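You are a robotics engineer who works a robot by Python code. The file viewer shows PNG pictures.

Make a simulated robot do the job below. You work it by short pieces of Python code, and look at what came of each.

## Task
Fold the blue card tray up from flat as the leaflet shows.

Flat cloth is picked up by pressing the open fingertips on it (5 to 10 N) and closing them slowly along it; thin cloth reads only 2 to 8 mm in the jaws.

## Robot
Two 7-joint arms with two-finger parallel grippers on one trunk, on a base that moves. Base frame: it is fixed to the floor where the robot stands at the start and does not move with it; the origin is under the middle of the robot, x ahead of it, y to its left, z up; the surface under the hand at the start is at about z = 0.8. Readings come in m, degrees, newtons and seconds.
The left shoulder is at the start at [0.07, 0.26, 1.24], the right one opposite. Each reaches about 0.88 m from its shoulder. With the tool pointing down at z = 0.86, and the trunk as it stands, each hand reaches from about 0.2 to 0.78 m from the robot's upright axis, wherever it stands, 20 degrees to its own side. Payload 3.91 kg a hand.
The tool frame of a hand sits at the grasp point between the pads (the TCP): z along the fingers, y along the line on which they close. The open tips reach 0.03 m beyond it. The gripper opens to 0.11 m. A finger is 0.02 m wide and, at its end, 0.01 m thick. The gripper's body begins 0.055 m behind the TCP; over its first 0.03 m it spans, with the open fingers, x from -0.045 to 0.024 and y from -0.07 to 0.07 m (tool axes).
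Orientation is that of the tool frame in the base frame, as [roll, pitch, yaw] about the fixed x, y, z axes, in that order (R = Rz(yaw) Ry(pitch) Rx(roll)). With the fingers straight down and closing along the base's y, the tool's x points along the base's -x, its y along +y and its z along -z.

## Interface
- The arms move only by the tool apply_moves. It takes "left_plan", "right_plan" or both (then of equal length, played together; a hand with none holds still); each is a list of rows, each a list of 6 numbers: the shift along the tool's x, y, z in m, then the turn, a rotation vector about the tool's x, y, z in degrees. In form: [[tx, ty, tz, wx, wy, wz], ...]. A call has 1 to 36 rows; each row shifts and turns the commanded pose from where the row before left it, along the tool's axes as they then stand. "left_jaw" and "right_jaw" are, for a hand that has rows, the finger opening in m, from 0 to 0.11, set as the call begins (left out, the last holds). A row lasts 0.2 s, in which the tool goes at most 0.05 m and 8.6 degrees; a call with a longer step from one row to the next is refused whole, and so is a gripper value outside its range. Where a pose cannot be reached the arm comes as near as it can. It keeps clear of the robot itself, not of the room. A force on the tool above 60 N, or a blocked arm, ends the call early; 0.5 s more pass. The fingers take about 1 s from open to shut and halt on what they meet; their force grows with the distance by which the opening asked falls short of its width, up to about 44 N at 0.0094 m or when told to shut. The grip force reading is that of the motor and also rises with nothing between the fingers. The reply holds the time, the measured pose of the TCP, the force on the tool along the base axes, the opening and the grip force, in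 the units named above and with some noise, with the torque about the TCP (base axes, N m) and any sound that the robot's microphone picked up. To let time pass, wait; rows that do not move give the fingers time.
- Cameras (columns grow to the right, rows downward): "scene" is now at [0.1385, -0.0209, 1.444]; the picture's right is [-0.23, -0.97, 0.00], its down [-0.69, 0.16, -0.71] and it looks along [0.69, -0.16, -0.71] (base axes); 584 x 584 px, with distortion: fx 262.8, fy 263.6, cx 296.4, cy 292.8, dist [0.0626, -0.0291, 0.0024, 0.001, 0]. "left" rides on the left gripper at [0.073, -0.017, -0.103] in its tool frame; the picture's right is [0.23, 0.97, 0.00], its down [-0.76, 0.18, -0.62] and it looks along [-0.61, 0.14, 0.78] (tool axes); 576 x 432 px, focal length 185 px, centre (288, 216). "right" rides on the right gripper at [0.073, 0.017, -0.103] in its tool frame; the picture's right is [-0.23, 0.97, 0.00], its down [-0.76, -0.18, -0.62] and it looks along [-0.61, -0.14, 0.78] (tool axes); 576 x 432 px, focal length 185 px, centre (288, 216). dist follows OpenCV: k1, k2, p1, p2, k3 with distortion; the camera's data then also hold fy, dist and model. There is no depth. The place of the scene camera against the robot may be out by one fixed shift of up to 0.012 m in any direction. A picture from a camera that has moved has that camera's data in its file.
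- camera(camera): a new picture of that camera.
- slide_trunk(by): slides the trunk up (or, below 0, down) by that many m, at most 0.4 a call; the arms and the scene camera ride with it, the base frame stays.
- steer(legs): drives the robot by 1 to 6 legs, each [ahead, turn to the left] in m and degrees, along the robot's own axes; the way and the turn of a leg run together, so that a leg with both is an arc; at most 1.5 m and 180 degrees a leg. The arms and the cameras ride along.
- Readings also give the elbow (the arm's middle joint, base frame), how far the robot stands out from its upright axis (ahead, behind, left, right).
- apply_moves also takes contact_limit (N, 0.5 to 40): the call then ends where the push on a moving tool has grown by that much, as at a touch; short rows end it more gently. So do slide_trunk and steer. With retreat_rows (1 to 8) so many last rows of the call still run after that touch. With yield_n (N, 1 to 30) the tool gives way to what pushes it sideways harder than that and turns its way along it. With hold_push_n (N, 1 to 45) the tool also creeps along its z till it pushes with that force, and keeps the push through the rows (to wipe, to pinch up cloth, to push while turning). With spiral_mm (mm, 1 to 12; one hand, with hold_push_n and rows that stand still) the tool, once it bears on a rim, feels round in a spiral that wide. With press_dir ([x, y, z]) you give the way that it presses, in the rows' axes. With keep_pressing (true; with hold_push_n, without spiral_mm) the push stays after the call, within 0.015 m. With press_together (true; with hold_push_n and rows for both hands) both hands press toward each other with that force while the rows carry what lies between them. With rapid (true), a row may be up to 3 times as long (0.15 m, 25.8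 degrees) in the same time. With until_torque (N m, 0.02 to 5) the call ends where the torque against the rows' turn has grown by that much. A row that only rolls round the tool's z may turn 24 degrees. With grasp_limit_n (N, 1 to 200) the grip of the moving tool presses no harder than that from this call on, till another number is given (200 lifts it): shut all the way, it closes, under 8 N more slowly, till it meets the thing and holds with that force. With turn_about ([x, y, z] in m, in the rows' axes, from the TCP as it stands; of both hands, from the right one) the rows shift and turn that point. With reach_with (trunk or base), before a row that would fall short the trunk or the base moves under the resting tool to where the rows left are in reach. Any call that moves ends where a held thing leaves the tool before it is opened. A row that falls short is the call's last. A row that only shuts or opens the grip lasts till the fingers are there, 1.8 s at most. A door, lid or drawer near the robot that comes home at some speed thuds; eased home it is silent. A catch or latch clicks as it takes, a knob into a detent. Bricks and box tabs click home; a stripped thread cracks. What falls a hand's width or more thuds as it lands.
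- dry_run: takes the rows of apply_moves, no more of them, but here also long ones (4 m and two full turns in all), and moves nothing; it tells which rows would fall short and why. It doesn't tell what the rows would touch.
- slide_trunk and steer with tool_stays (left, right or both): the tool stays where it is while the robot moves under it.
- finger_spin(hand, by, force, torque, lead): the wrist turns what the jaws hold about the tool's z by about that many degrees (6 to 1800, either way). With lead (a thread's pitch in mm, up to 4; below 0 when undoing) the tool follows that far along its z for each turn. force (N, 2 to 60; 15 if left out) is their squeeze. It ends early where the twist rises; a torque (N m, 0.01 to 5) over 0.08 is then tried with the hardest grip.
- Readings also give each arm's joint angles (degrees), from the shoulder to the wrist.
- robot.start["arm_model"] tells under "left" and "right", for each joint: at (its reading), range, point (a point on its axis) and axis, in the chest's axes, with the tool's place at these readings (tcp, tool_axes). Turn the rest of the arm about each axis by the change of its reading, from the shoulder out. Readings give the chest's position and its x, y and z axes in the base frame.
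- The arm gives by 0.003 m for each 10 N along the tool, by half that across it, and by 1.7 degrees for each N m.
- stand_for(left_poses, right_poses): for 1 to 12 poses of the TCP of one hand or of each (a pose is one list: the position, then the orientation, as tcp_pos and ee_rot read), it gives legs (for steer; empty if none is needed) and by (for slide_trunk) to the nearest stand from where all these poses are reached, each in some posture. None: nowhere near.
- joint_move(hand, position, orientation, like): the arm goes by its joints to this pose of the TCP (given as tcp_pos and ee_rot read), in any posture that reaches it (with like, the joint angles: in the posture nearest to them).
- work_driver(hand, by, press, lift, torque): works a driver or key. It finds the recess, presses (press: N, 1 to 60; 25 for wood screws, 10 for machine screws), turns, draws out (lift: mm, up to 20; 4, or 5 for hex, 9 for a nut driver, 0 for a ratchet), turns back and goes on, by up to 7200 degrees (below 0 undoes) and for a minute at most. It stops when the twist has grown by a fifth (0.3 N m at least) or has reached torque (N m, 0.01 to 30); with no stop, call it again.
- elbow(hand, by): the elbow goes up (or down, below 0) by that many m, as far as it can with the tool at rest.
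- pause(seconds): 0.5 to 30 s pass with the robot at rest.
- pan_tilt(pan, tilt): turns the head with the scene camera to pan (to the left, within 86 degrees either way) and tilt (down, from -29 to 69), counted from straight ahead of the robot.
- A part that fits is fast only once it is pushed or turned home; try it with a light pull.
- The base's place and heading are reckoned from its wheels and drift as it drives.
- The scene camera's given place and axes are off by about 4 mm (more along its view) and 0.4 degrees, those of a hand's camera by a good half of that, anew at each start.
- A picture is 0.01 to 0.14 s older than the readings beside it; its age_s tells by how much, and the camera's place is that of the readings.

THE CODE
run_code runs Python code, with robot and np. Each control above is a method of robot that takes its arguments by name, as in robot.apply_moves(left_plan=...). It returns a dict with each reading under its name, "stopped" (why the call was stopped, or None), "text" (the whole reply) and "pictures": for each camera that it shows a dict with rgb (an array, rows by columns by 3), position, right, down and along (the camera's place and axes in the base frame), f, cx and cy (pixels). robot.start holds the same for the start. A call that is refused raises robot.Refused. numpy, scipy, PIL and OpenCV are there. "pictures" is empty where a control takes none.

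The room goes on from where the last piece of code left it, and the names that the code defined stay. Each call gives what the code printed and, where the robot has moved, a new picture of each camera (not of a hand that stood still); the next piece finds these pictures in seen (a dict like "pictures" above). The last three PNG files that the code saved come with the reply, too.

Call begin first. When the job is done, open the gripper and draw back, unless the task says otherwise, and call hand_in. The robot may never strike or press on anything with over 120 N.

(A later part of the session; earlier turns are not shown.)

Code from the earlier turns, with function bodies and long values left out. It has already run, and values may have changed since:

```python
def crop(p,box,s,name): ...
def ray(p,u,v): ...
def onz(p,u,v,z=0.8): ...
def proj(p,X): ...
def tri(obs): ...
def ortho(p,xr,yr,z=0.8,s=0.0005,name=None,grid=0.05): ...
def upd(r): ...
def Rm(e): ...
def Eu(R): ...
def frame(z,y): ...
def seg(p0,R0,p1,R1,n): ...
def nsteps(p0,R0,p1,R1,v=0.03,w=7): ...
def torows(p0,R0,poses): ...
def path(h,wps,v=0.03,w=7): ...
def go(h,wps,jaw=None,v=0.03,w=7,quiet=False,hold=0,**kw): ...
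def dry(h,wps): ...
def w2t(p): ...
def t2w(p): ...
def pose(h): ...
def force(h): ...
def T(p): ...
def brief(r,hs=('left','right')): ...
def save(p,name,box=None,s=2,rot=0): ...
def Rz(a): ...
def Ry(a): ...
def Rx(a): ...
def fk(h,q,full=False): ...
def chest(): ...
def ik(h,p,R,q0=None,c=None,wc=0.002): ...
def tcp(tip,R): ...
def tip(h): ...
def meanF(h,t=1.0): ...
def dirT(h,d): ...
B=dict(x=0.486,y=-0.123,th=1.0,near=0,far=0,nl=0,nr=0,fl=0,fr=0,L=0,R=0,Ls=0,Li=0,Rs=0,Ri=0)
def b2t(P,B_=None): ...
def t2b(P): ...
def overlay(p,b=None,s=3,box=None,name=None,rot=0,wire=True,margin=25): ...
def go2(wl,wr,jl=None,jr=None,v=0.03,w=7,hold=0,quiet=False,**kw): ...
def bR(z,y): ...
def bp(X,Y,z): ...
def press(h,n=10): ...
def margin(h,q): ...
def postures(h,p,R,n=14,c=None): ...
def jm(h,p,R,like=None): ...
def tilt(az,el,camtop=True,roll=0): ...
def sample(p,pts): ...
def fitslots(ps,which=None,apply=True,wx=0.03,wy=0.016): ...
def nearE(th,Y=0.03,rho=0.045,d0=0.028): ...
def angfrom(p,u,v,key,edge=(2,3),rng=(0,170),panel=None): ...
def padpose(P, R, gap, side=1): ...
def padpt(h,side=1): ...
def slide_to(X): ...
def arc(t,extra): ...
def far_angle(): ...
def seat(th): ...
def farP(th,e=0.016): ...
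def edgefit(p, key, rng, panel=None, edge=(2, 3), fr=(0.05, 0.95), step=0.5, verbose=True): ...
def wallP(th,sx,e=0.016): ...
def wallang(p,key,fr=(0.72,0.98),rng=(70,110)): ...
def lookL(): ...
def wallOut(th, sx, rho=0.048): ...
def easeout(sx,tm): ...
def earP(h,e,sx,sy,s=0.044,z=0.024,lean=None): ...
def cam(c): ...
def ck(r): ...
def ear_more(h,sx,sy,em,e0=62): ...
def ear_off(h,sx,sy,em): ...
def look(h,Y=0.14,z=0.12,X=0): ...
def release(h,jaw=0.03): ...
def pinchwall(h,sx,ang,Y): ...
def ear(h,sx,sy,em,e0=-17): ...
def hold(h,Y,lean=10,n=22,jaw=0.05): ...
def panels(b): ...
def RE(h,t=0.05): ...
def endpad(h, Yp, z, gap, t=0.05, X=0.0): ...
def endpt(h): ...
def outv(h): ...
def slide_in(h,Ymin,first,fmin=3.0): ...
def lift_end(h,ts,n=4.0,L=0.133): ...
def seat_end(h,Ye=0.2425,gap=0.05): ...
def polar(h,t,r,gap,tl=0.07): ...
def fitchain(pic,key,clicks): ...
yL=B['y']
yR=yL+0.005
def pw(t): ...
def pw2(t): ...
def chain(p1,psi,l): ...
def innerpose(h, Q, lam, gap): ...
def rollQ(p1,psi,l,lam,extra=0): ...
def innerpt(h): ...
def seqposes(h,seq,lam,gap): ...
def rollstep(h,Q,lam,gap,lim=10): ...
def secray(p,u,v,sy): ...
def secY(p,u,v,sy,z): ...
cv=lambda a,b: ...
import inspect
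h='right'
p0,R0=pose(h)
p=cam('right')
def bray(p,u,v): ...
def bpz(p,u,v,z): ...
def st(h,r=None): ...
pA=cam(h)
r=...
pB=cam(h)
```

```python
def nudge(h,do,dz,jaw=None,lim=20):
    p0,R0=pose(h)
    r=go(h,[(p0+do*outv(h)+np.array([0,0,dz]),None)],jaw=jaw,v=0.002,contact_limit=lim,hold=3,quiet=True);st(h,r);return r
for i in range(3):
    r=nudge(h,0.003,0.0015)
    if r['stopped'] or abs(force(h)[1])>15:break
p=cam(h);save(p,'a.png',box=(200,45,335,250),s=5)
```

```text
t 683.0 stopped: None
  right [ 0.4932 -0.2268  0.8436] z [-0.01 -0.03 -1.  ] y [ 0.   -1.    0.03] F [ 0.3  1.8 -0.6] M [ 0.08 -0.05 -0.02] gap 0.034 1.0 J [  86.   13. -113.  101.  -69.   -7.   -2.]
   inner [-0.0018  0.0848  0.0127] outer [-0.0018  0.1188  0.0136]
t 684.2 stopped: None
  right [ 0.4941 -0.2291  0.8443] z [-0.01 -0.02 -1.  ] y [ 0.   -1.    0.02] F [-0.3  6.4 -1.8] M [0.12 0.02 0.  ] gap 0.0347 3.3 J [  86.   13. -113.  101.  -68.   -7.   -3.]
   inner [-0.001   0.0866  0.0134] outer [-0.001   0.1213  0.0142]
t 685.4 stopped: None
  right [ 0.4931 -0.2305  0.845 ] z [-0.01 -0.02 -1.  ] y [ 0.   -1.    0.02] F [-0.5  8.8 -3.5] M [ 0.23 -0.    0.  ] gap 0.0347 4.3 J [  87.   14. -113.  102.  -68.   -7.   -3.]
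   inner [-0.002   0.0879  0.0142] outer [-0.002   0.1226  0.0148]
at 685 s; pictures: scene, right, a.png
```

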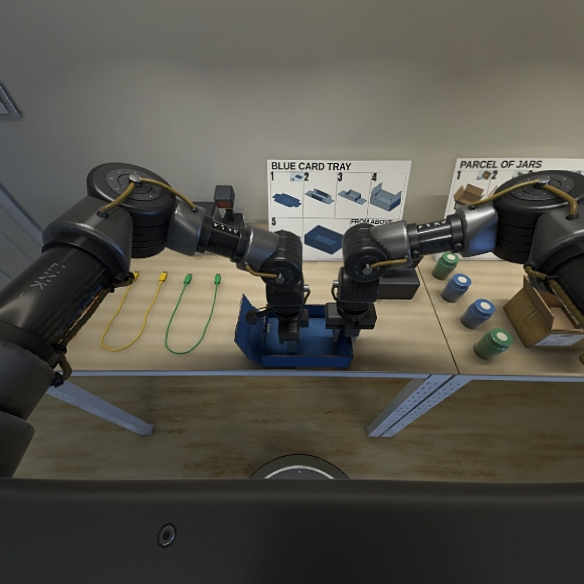

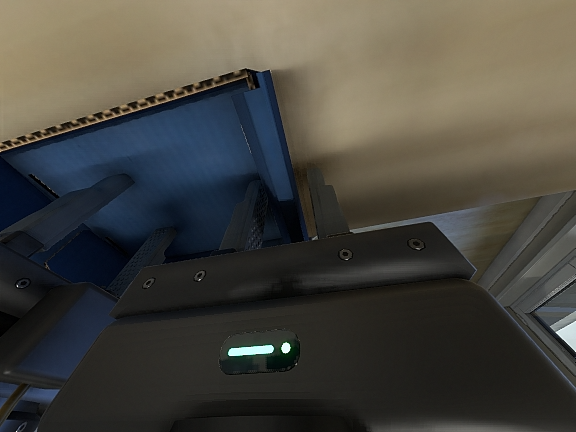

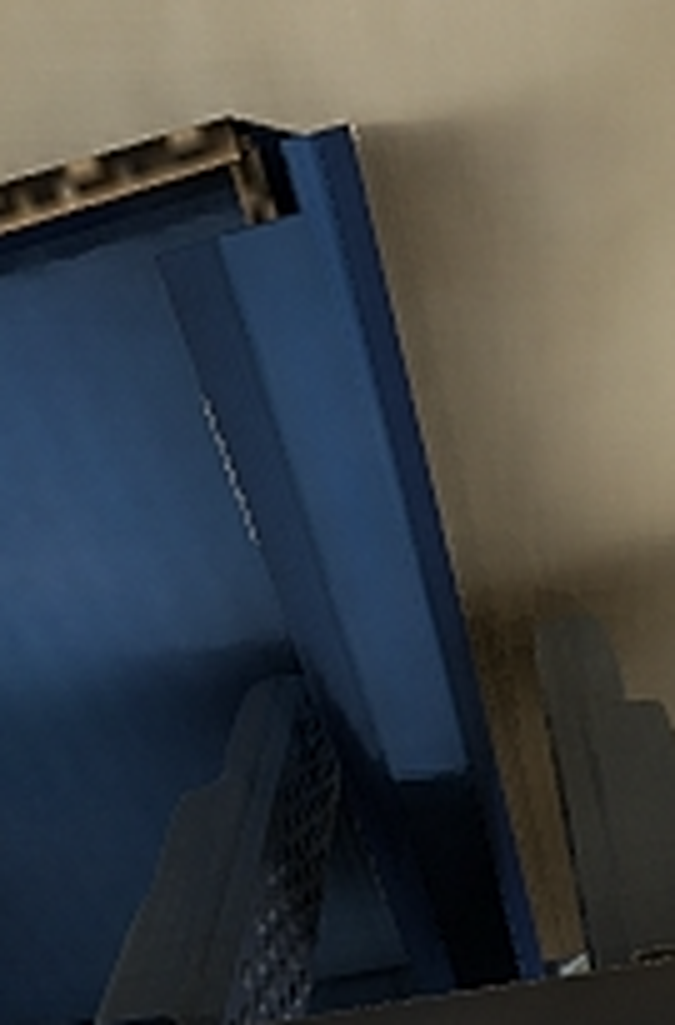

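```python
for i in range(3):
    r=nudge(h,0.002,0.002)
    if r['stopped'] or abs(force(h)[1])>16:break
p=cam(h);save(p,'a.png',box=(200,45,335,250),s=5);brief(r,('left',))
```

```text
t 686.6 stopped: None
  right [ 0.4944 -0.233   0.8472] z [-0.01 -0.02 -1.  ] y [ 0.   -1.    0.02] F [-0.7  7.4 -2.5] M [0.21 0.03 0.01] gap 0.0347 3.9 J [  87.   14. -113.  102.  -68.   -7.   -3.]
   inner [-0.0008  0.0903  0.0164] outer [-0.0008  0.125   0.017 ]
t 687.8 stopped: None
  right [ 0.4937 -0.2329  0.8494] z [-0.01 -0.02 -1.  ] y [ 0.   -1.    0.02] F [-0.   9.7 -3.4] M [0.24 0.02 0.04] gap 0.0349 5.2 J [  87.   15. -113.  102.  -68.   -7.   -3.]
   inner [-0.0015  0.0902  0.0186] outer [-0.0015  0.1251  0.0192]
t 689.0 stopped: None
  right [ 0.494  -0.237   0.8508] z [-0.01 -0.02 -1.  ] y [ 0.01 -1.    0.02] F [-2.3 10.2 -3.5] M [0.26 0.01 0.02] gap 0.0349 4.5 J [  87.   15. -113.  102.  -69.   -7.   -3.]
   inner [-0.0013  0.0943  0.02  ] outer [-0.0012  0.1292  0.0206]
t 689.0 stopped: None
  left [ 0.4935 -0.0942  0.8318] z [-0.   -0.06 -1.  ] y [ 1. -0. -0.] F [-0.6 -1.9 28.8] M [0.19 0.22 0.01] gap 0.05 0.3 J [  88.    1. -118.   93.  -59.   -4.   91.]
at 689 s; pictures: scene, right, a.png
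```

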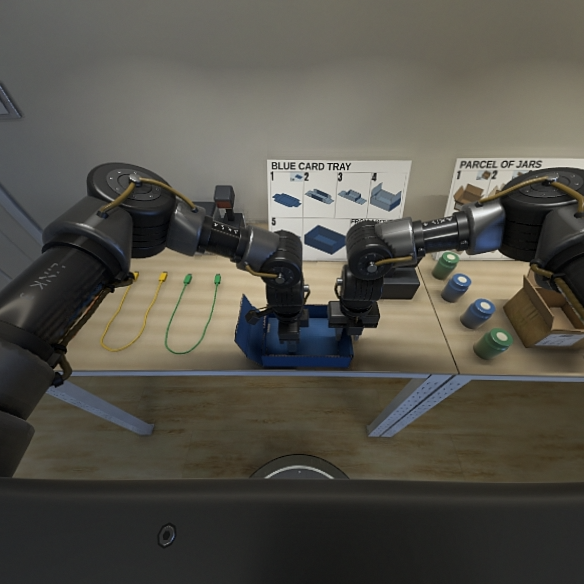

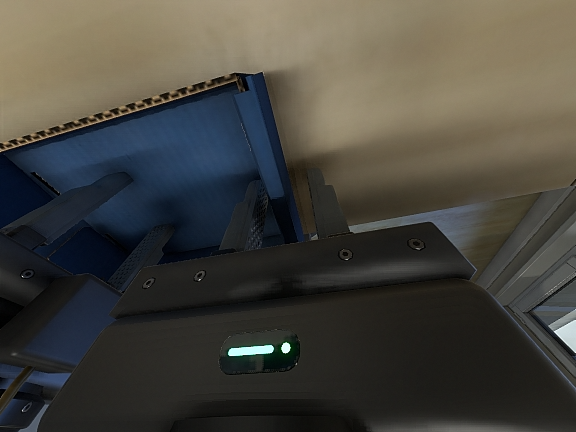

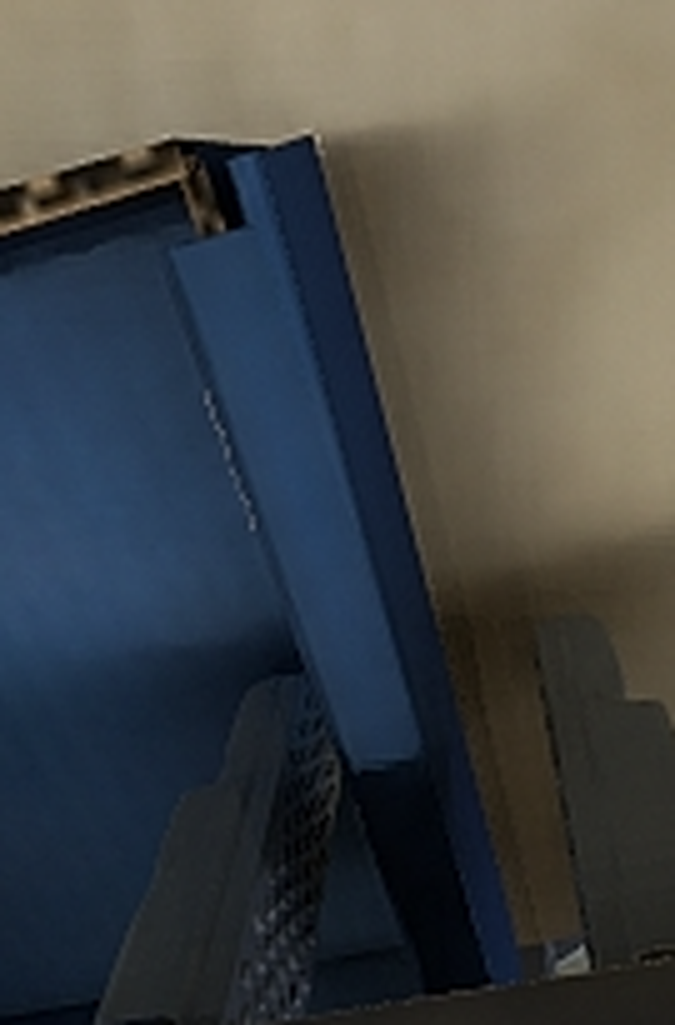

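```python
def meas(p,pts,box,s):
    for nm,(u,v,z) in pts.items():
        U,V=box[0]+(u+.5)/s-.5,box[1]+(v+.5)/s-.5
        print(nm,bpz(p,U,V,z).round(4))
meas(p,dict(tab0=(207,392,0.004),tab1=(254,528,0.004),hinge=(174,249,0.068),wtop_out=(257,153,0.067),wbot=(314,135,0.001),far=(178,140,0.067)),(200,45),5)
print('B:');meas(pB,dict(tab0=(211,400,0.006),tab1=(264,553,0.006),hinge=(277,223,0.068),wtop_out=(378,113,0.067),wbot=(386,110,0.001),far=(297,95,0.067)),(200,45),5)
```

```text
tab0 [ 0.0504 -0.0893  0.003 ]
tab1 [ 0.03  -0.089  0.003]
hinge [ 0.071  -0.1069  0.067 ]
wtop_out [ 0.0751 -0.115   0.066 ]
wbot [ 0.0753 -0.1135  0.    ]
far [ 0.0771 -0.1097  0.066 ]
B:
tab0 [ 0.0503 -0.0826  0.005 ]
tab1 [ 0.0287 -0.0824  0.005 ]
hinge [ 0.07   -0.1063  0.067 ]
wtop_out [ 0.0741 -0.1145  0.066 ]
wbot [ 0.0746 -0.1138  0.    ]
far [ 0.0761 -0.1097  0.066 ]
at 689 s; pictures: none, as the robot has not moved
```

```python
for i in range(3):
    r=nudge(h,0.003,0.001)
    if r['stopped'] or abs(force(h)[1])>19 or 'click' in r['text']:break
p=cam(h);save(p,'a.png',box=(200,45,335,250),s=5);brief(r,('left',))
```

```text
t 690.2 stopped: None
  right [ 0.4924 -0.2384  0.852 ] z [-0.01 -0.02 -1.  ] y [ 0.   -1.    0.02] F [ 0.1 10.7 -4.9] M [ 0.28 -0.01  0.  ] gap 0.035 5.9 J [  87.   15. -113.  103.  -69.   -7.   -3.]
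   inner [-0.0028  0.0956  0.0212] outer [-0.0028  0.1306  0.0218]
t 691.4 stopped: None
  right [ 0.4942 -0.2396  0.8518] z [-0.01 -0.01 -1.  ] y [ 0.   -1.    0.01] F [ 0.3 11.5 -4.5] M [ 0.32  0.   -0.04] gap 0.0352 6.6 J [  87.   16. -113.  103.  -68.   -7.   -3.]
   inner [-0.001   0.0965  0.0211] outer [-0.001   0.1317  0.0215]
t 692.6 stopped: None
  right [ 0.4933 -0.244   0.8537] z [-0.01 -0.01 -1.  ] y [ 0.   -1.    0.01] F [ 0.4 12.2 -4.4] M [ 0.29 -0.02 -0.01] gap 0.0351 6.7 J [  88.   16. -113.  104.  -69.   -7.   -3.]
   inner [-0.0019  0.101   0.023 ] outer [-0.0019  0.1361  0.0234]
t 692.6 stopped: None
  left [ 0.4933 -0.0959  0.834 ] z [ 0.   -0.06 -1.  ] y [1. 0. 0.] F [-0.6 -3.9 28.7] M [0.08 0.22 0.  ] gap 0.0499 0.0 J [  88.    1. -118.   93.  -59.   -4.   90.]
at 693 s; pictures: scene, right, a.png
```

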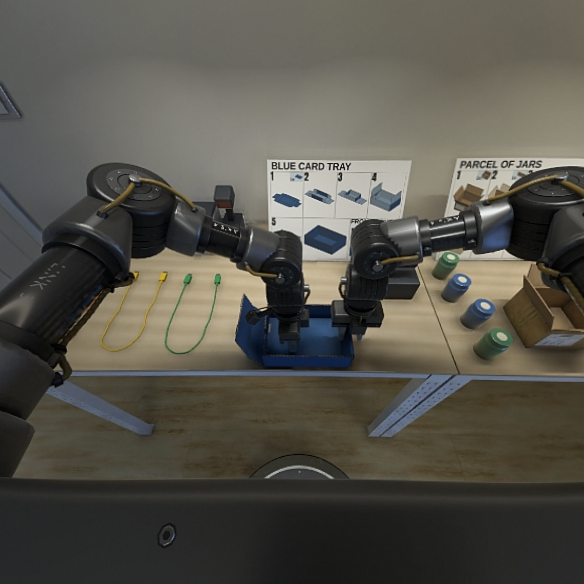

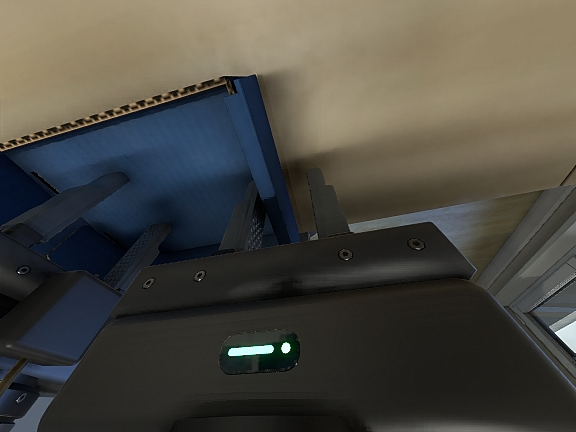

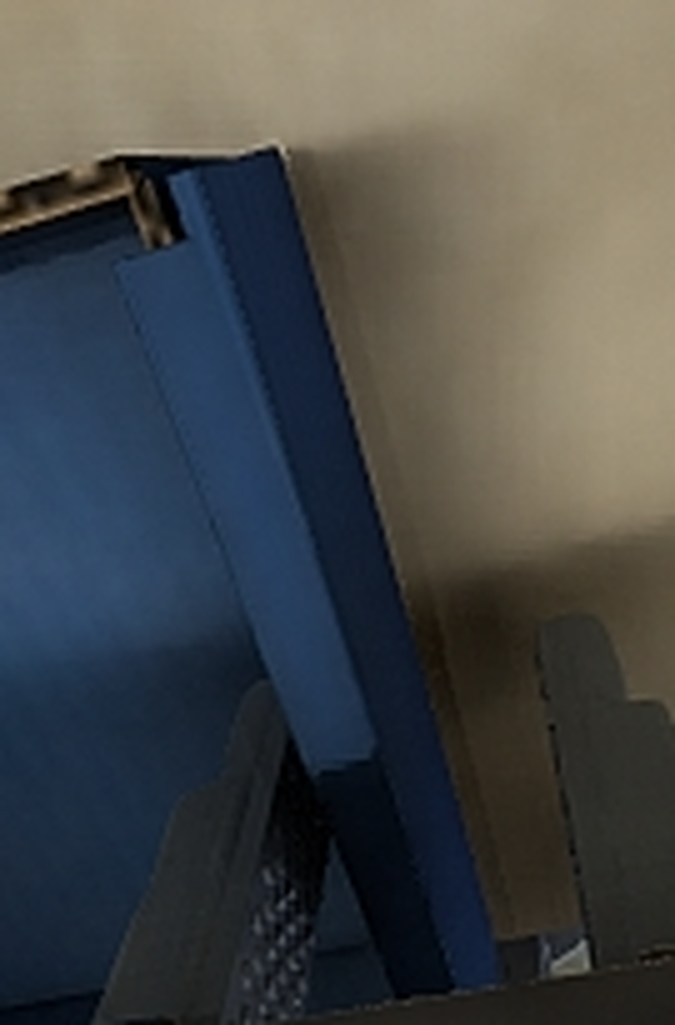

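```python
meas(p,dict(hinge=(114,264,0.068),wtop_out=(195,169,0.067),wbot=(279,146,0.001),far=(120,155,0.067)),(200,45),5)
r=upd(robot.pause(seconds=0.5));brief(r,('left','right'));st(h)
p2=cam('scene'); save(p2,'s.png',box=(225,280,390,385),s=7)
pl=cam('left');save(pl,'l.png')
```

```text
hinge [ 0.0696 -0.1098  0.067 ]
wtop_out [ 0.0738 -0.1182  0.066 ]
wbot [ 0.074  -0.1167  0.    ]
far [ 0.0759 -0.113   0.066 ]
t 693.1 stopped: None
  left [ 0.4933 -0.0959  0.834 ] z [ 0.   -0.06 -1.  ] y [1. 0. 0.] F [-0.8 -4.3 28. ] M [ 0.07  0.22 -0.04] gap 0.0499 0.0 J [  88.    1. -118.   93.  -59.   -4.   90.]
  right [ 0.4933 -0.244   0.8537] z [-0.01 -0.01 -1.  ] y [ 0.   -1.    0.01] F [-0.6 11.  -3.4] M [0.3  0.02 0.01] gap 0.0351 6.0 J [  88.   16. -113.  104.  -69.   -7.   -3.]
   inner [-0.0019  0.101   0.023 ] outer [-0.0019  0.1361  0.0234]
at 693 s; pictures: scene, s.png, l.png
```

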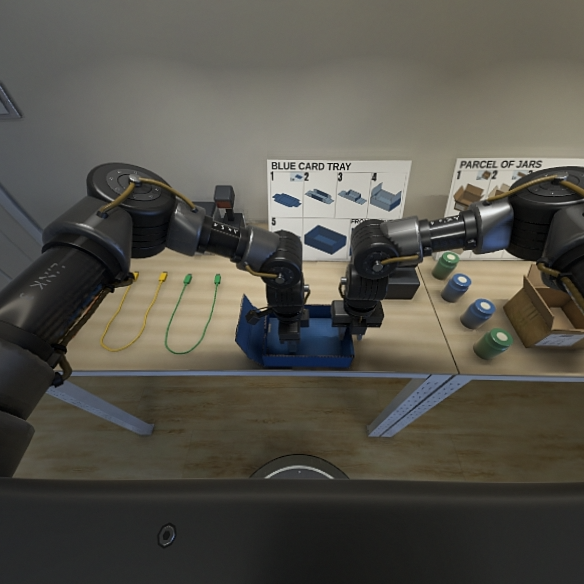

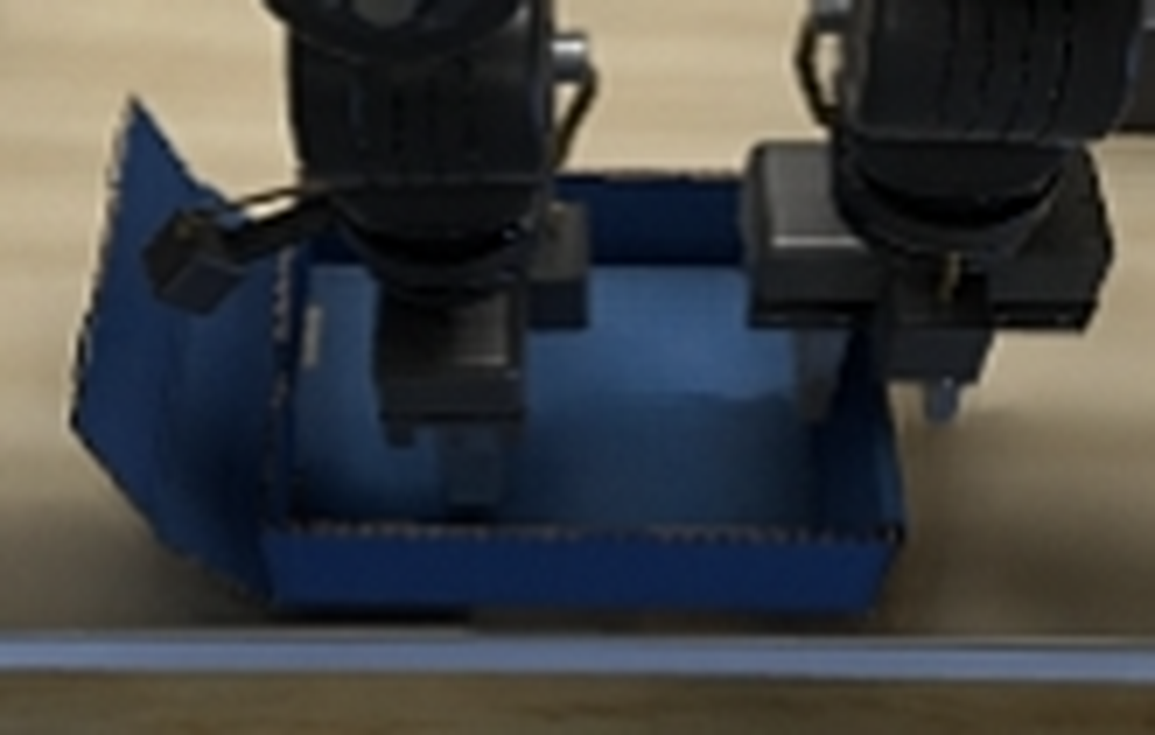

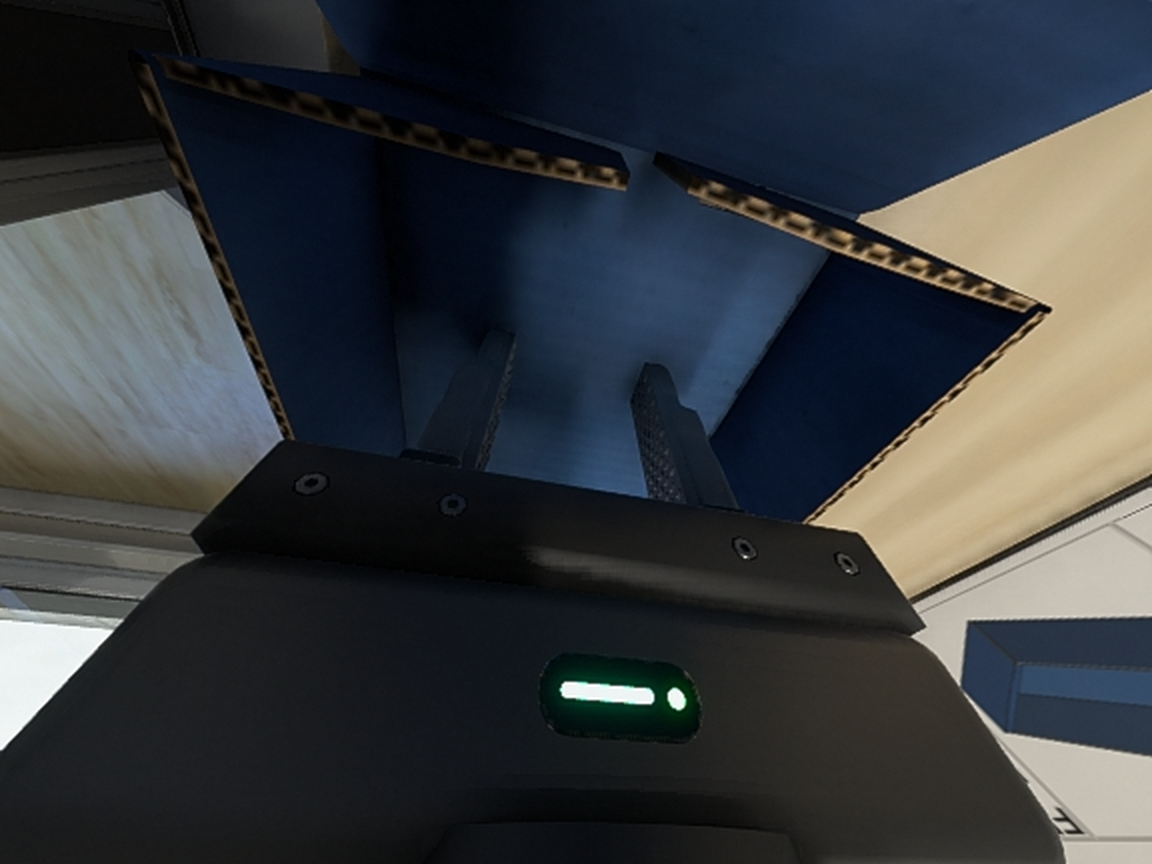

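```python
yR-=0.005;yL-=0.005;B['y']=yR
r=go(h,[innerpose(h,(0.084,0.023),2.5,0.035)],v=0.003,w=1.5,contact_limit=25,hold=2,quiet=True);st(h,r)
r=go(h,[innerpose(h,(0.084,0.012),2.5,0.035)],v=0.003,w=1.5,contact_limit=6,hold=2,quiet=True);st(h,r)
p=cam(h);save(p,'a.png',box=(200,45,335,250),s=5)
```

```text
t 694.5 stopped: None
  right [ 0.4962 -0.2386  0.8528] z [-0.    0.03 -1.  ] y [ 0.01 -1.   -0.03] F [-0.3  0.3 -0.3] M [-0.03  0.01  0.  ] gap 0.034 0.2 J [  87.   17. -112.  104.  -67.   -8.   -4.]
   inner [0.0012 0.09   0.0228] outer [0.0013 0.124  0.0219]
t 696.1 stopped: None
  right [ 0.4944 -0.2347  0.8425] z [ 0.    0.04 -1.  ] y [ 0.01 -1.   -0.04] F [ 0.2 -0.2 -0.4] M [ 0.   -0.03  0.01] gap 0.034 0.1 J [  86.   17. -112.  103.  -66.   -9.   -5.]
   inner [-0.0005  0.0856  0.0128] outer [-0.0004  0.1195  0.0113]
at 696 s; pictures: scene, right, a.png
```

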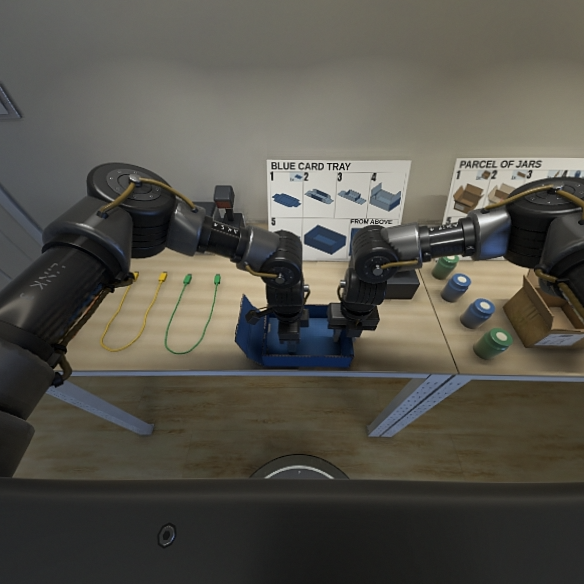

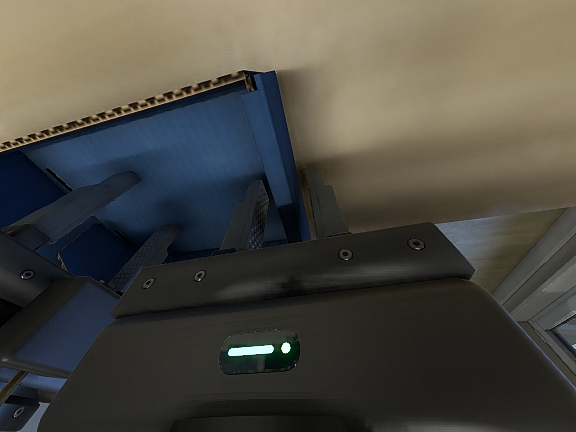

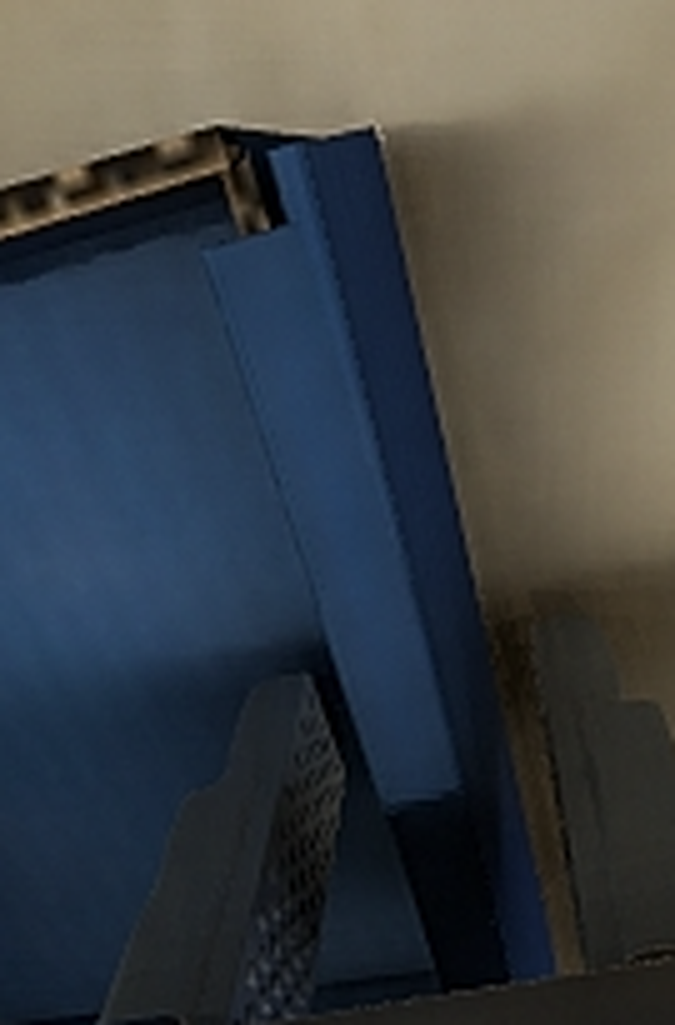

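```python
r=nudge(h,0.0,0.0,jaw=0.021)
for g in (0.0175,0.014):
    r=nudge(h,0.0015,0.0008,jaw=g,lim=25)
    if r['stopped'] or 'click' in r['text']:break
p=cam(h);save(p,'a.png',box=(200,45,335,250),s=5)
```

```text
t 697.4 stopped: None
  right [ 0.4936 -0.2331  0.8429] z [ 0.    0.05 -1.  ] y [ 0.01 -1.   -0.05] F [-0.5 -0.2 -0.1] M [0. 0. 0.] gap 0.0214 0.1 J [  85.   17. -112.  103.  -66.   -9.   -5.]
   inner [-0.0011  0.0903  0.0129] outer [-0.0011  0.1117  0.0119]
t 698.4 stopped: None
  right [ 0.4941 -0.2347  0.8435] z [-0.    0.05 -1.  ] y [ 0.01 -1.   -0.05] F [-0.4 -1.2 -1.5] M [-0.03  0.01 -0.04] gap 0.0176 0.8 J [  86.   17. -112.  103.  -66.   -9.   -5.]
   inner [-0.0008  0.0937  0.0134] outer [-0.0008  0.1113  0.0126]
t 699.4 stopped: None
  right [ 0.4928 -0.2359  0.8435] z [-0.    0.05 -1.  ] y [ 0.01 -1.   -0.05] F [-1.1  3.1 -0.8] M [ 0.12  0.05 -0.02] gap 0.0152 5.3 J [  86.   18. -112.  104.  -66.   -9.   -5.]
   inner [-0.0021  0.0959  0.0134] outer [-0.0021  0.1111  0.0127]
at 699 s; pictures: scene, right, a.png
```

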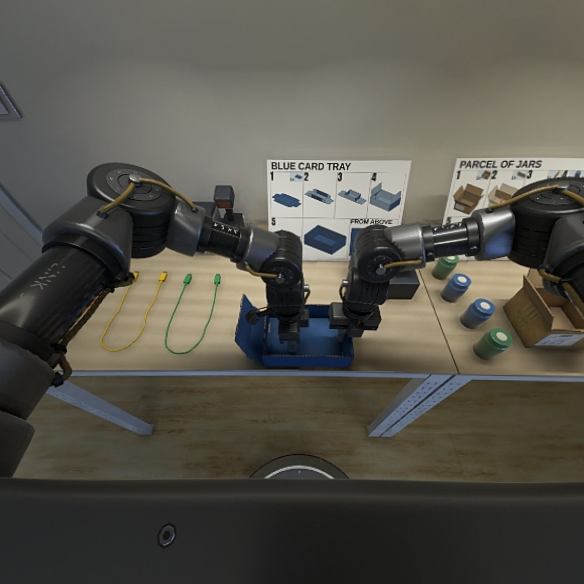

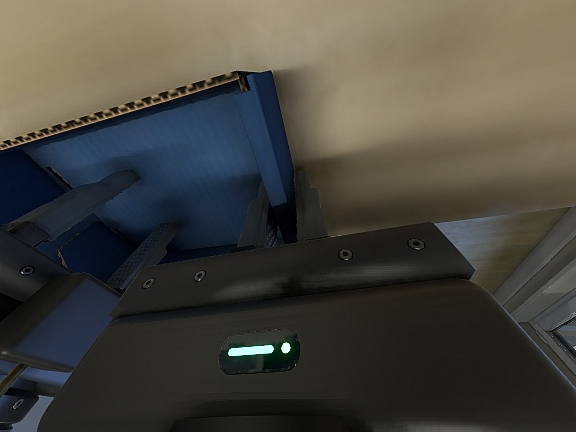

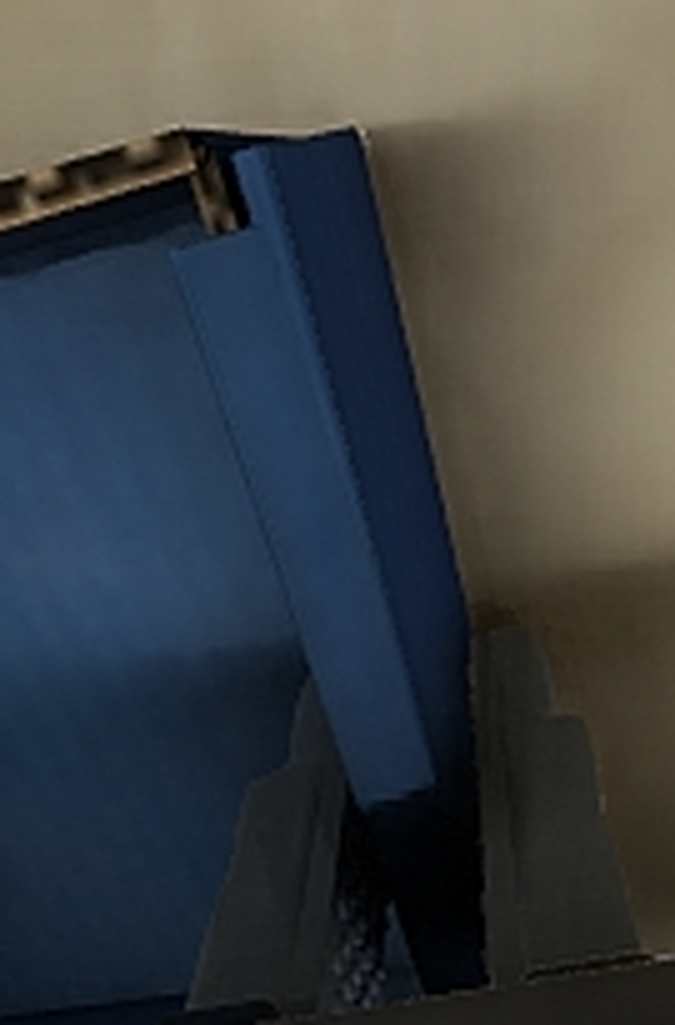

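```python
def nudge2(h,do,dz,lam,jaw=None,lim=25):
    t0=tip(h);R=RE(h,np.tan(np.radians(lam)))
    r=go(h,[(tcp(t0+do*outv(h)+np.array([0,0,dz]),R),R)],jaw=jaw,v=0.002,w=1,contact_limit=lim,hold=4,quiet=True);st(h,r);return r
r=nudge2(h,0.0013,0.0005,1,jaw=0.0108)
if 'click' not in r['text']: r=nudge2(h,0.001,0.0003,0.3,jaw=0.0075)
print([l for l in r['text'].split('\n') if 'sound' in l or 'click' in l])
p=cam(h);save(p,'a.png',box=(200,45,335,250),s=5)
```

```text
t 701.0 stopped: None
  right [ 0.4927 -0.236   0.8437] z [-0.    0.02 -1.  ] y [-0.   -1.   -0.02] F [-1.2  3.2 -0.3] M [ 0.21  0.02 -0.01] gap 0.0124 10.3 J [  86.   16. -112.  103.  -67.   -9.   -4.]
   inner [-0.0022  0.0984  0.0133] outer [-0.0022  0.1108  0.0131]
t 702.1 stopped: None
  right [ 0.4937 -0.2367  0.8443] z [ 0. -0. -1.] y [ 0. -1.  0.] F [-1.3  2.5  0.4] M [0.06 0.06 0.04] gap 0.0092 6.8 J [  86.   16. -112.  103.  -68.   -8.   -3.]
   inner [-0.0012  0.1014  0.0138] outer [-0.0012  0.1106  0.0138]
[]
at 702 s; pictures: scene, right, a.png
```

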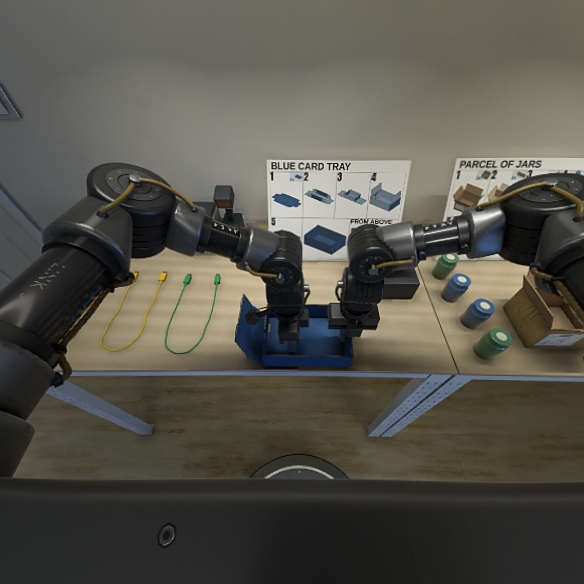

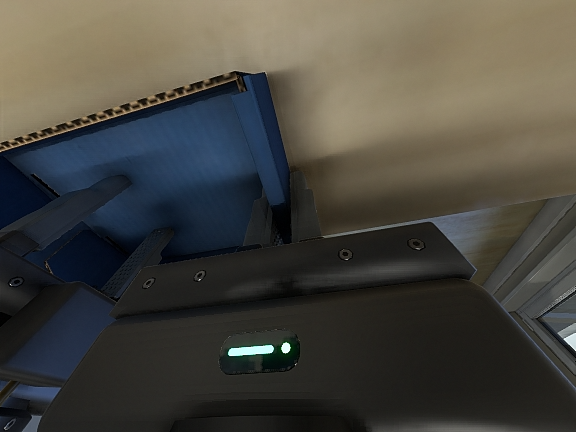

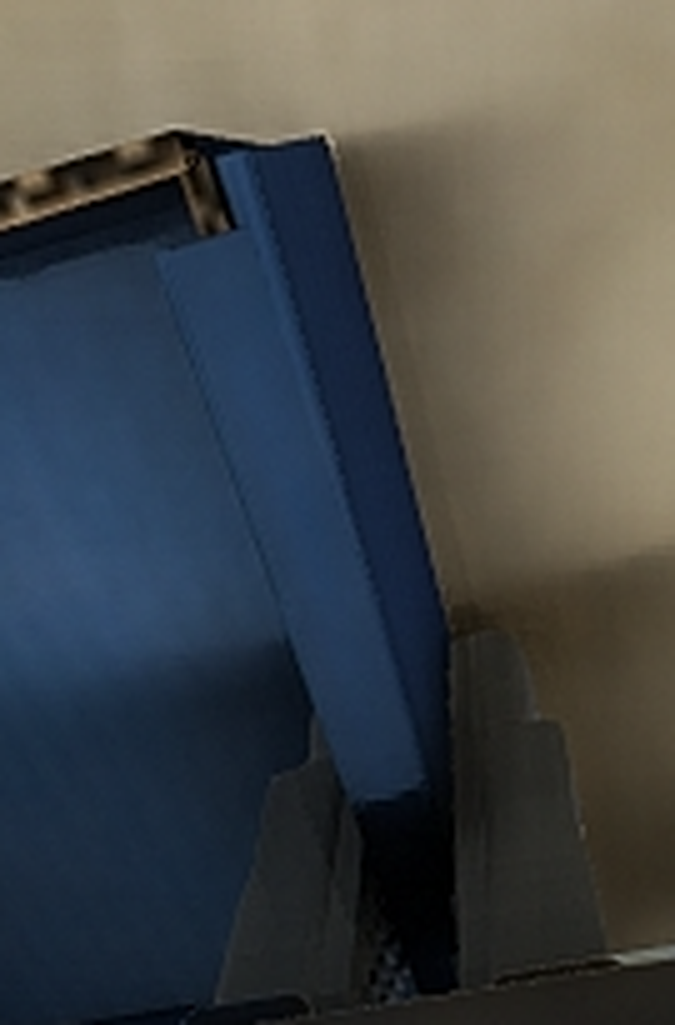

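```python
r=nudge2(h,0.0008,0.0,0,jaw=0.004)
print(r['text'])
p=cam(h);save(p,'a.png',box=(200,45,335,250),s=5)
```

```text
t 703.4 stopped: None
  right [ 0.4937 -0.2367  0.8443] z [ 0. -0. -1.] y [ 0. -1.  0.] F [-2.4  2.6 -0.1] M [-0.01  0.07  0.02] gap 0.0087 24.2 J [  86.   16. -112.  103.  -68.   -8.   -3.]
   inner [-0.0012  0.1017  0.0138] outer [-0.0012  0.1104  0.0138]
time: 703.4
left_tcp_pos: [0.611, -0.1882, 0.834]
left_ee_rot: [179.7, 3.3, 70.8]
left_contact_force: [-1.4, -3.4, 28.2]
left_mean force: [-0.76, -2.82, 28.18]
left_still pressing with: 28
left_moment: [0.21, 0.15, -0.02]
left_finger_gap: 0.0499
left_grasp_force: 0.1
left_joint angles: [87.8, 1.3, -118.1, 93.0, -58.7, -3.6, 90.5]
left_elbow: [0.6698, 0.0216, 1.2098]
right_tcp_pos: [0.5651, -0.3213, 0.8443]
right_ee_rot: [179.8, 0.0, -19.1]
right_contact_force: [-1.4, 3.2, -0.1]
right_mean force: [-0.91, 4.15, 0.08]
right_moment: [0.01, 0.07, 0.02]
right_finger_gap: 0.0087
right_grasp_force: 24.2
right_joint angles: [86.1, 15.6, -112.4, 102.6, -68.0, -8.5, -3.4]
right_elbow: [0.4769, -0.5194, 1.2057]
right joints allow a turn about the tool's z of: [180.0, -180.0]
trunk travel left (down, up): [-0.749, 0.191]
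robot x, y, heading: [0.1707, -0.0602, -18.5]
stands out: [0.56, 0.284, 0.329, 0.401]
chest position: [0.167, -0.06, 1.2379]
chest axes: [[0.948, -0.3184, 0.0023], [0.3184, 0.948, 0.0001], [-0.0022, 0.0006, 1.0]]
head pan, tilt: [0.0, 51.9]
at 703 s; pictures: scene, a.png
```

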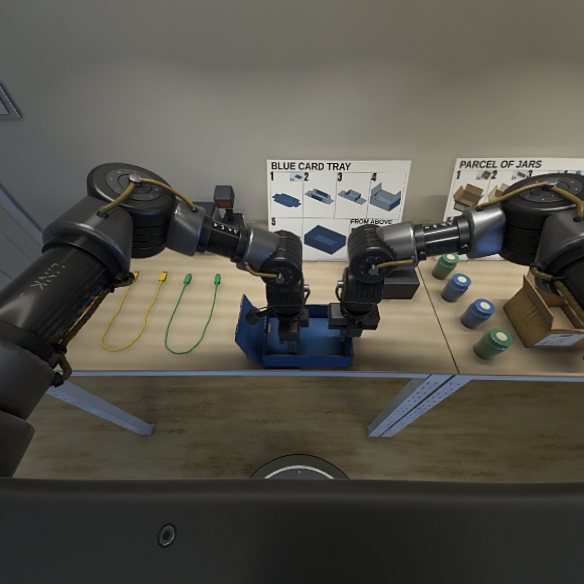

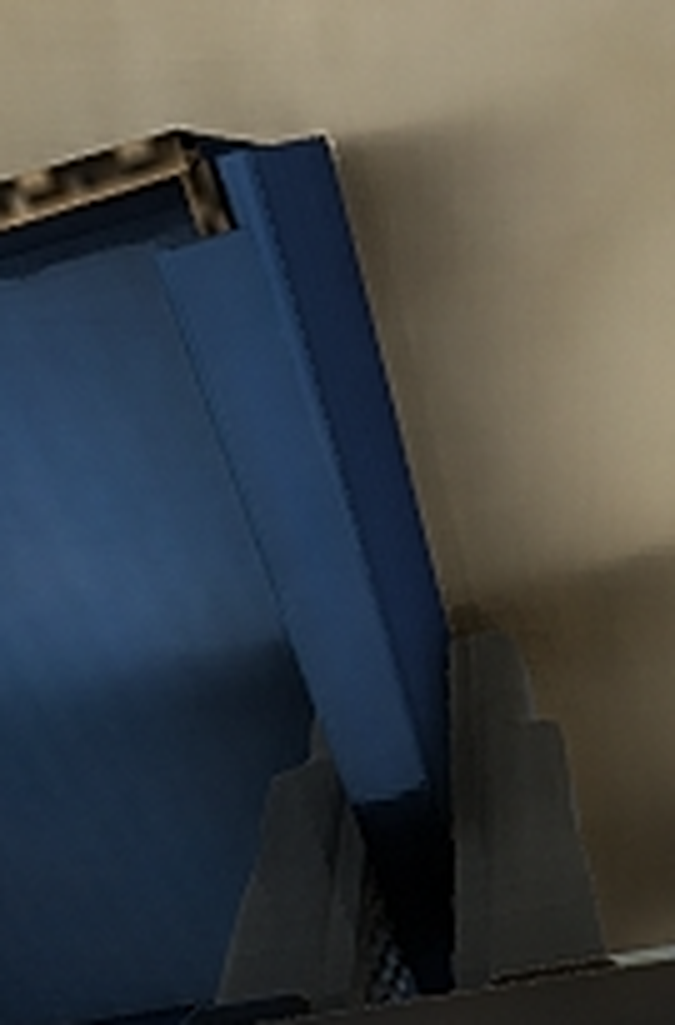

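```python
r=nudge2(h,0.0,0.0,0,jaw=0.03)
p0,R0=pose(h)
r=go(h,[(p0+np.array([0,0,0.068]),None)],v=0.015,contact_limit=6,hold=1,quiet=True);st(h,r)
R=RE(h,np.tan(np.radians(0)))
r=go(h,[(tcp(bp(-0.03,-0.085,0.082),R),R)],v=0.015,contact_limit=6,hold=2,quiet=True);st(h,r)
p=cam(h);save(p,'a.png',box=(200,100,380,260),s=6)
p2=cam('scene'); save(p2,'s.png',box=(225,280,390,385),s=7)
```

```text
t 704.9 stopped: None
  right [ 0.4942 -0.2388  0.8457] z [ 0.01  0.   -1.  ] y [ 0.01 -1.   -0.  ] F [-0.8 -0.4  0.3] M [-0.01 -0.03  0.  ] gap 0.0296 0.1 J [  86.   16. -112.  103.  -68.   -9.   -4.]
  ! heard: click, click
   inner [-0.0006  0.0931  0.0153] outer [-0.0004  0.1227  0.0151]
t 708.3 stopped: None
  right [ 0.4946 -0.2395  0.9157] z [ 0.01  0.   -1.  ] y [ 0.01 -1.   -0.  ] F [ 0.8 -0.1  0.2] M [-0.02  0.02  0.02] gap 0.0296 0.1 J [  96.   17. -112.  110.  -69.   -1.    2.]
   inner [-0.0003  0.0938  0.0853] outer [-0.0001  0.1234  0.0851]
t 710.5 stopped: None
  right [ 0.4645 -0.2162  0.9115] z [-0. -0. -1.] y [ 0. -1.  0.] F [-0.3 -0.3  0.4] M [-0.01  0.02 -0.02] gap 0.0296 0.0 J [  95.   13. -111.  113.  -70.   -3.    9.]
   inner [-0.0303  0.0706  0.0809] outer [-0.0304  0.1002  0.0811]
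at 710 s; pictures: scene, right, a.png, s.png
```

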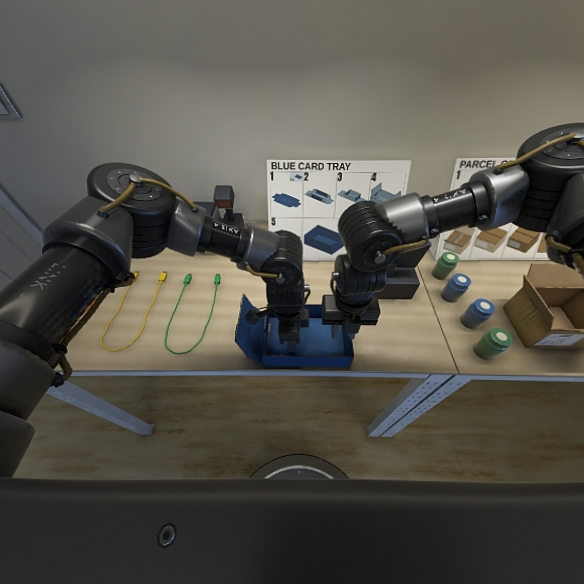

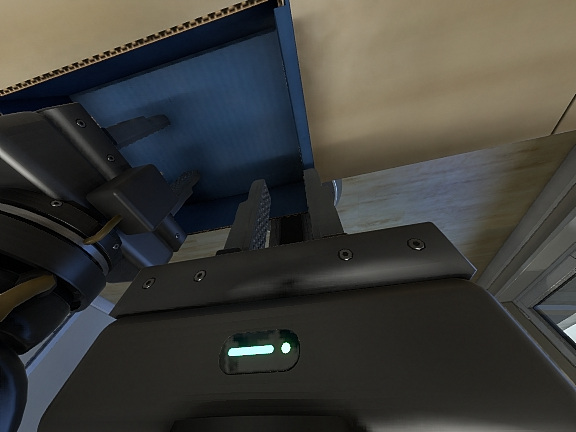

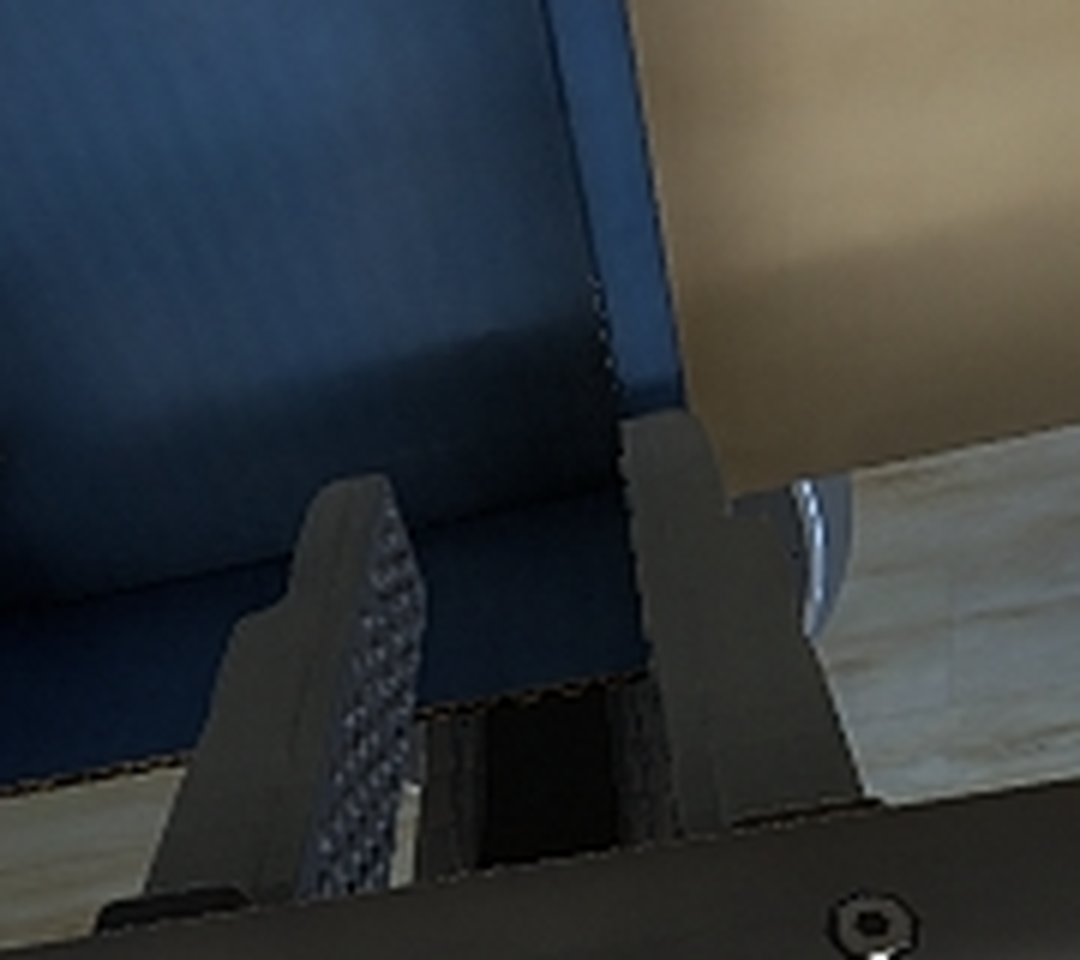

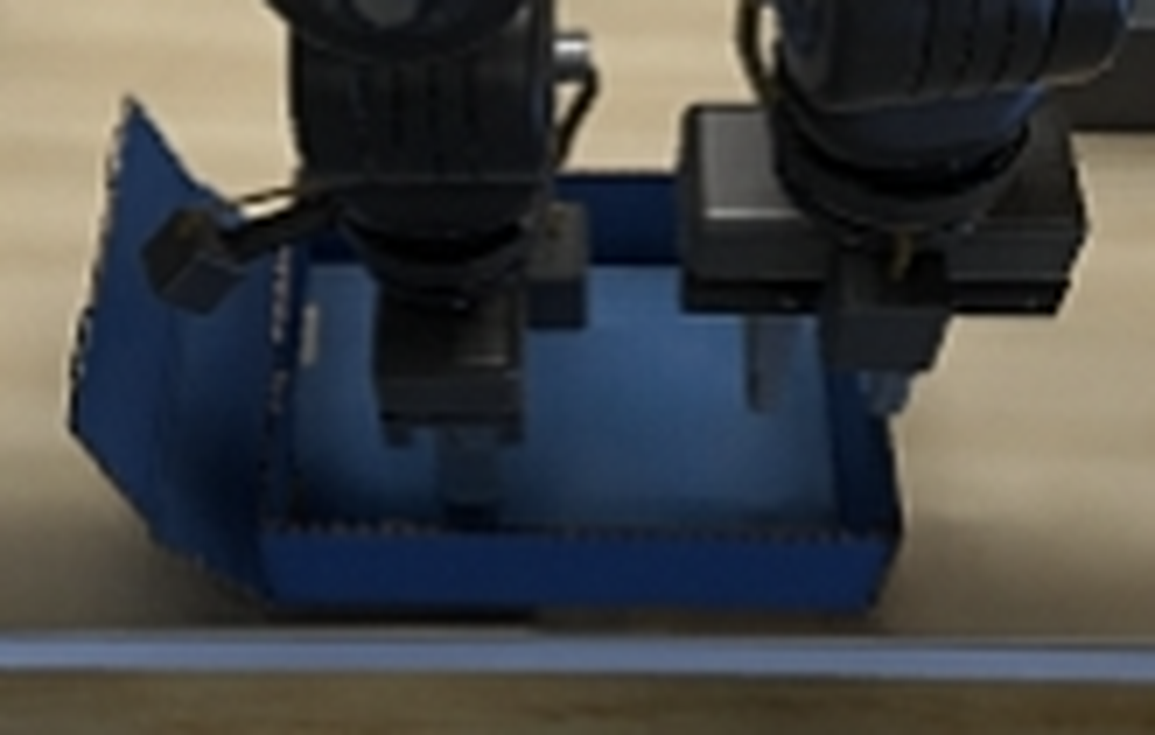

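```python
B.update(R=90,Rs=90,Ri=90)
R=RE('right',0.1)
ck(go('right',[(tcp(bp(0,-0.15,0.13),R),R)],hold=1,quiet=True))
release('left',jaw=0.05)
p0,R0=pose('left');ck(go('left',[(p0+np.array([0,0,0.03]),None)],hold=1))
B['y']=yL
pl=cam('left');overlay(pl,name='l.png',s=None)
ps=cam('scene');overlay(ps,name='s.png',s=None)
```

```text
t 715.1 stopped: None
  left [ 0.4937 -0.0896  0.9154] z [-0.   -0.05 -1.  ] y [ 1. -0. -0.] F [-0.6 -0.3  0.4] M [-0.   -0.02 -0.02] gap 0.0498 0.1 J [  98.    4. -112.  102.  -64.    2.   97.]
at 715 s; pictures: scene, right, left, l.png, s.png
```

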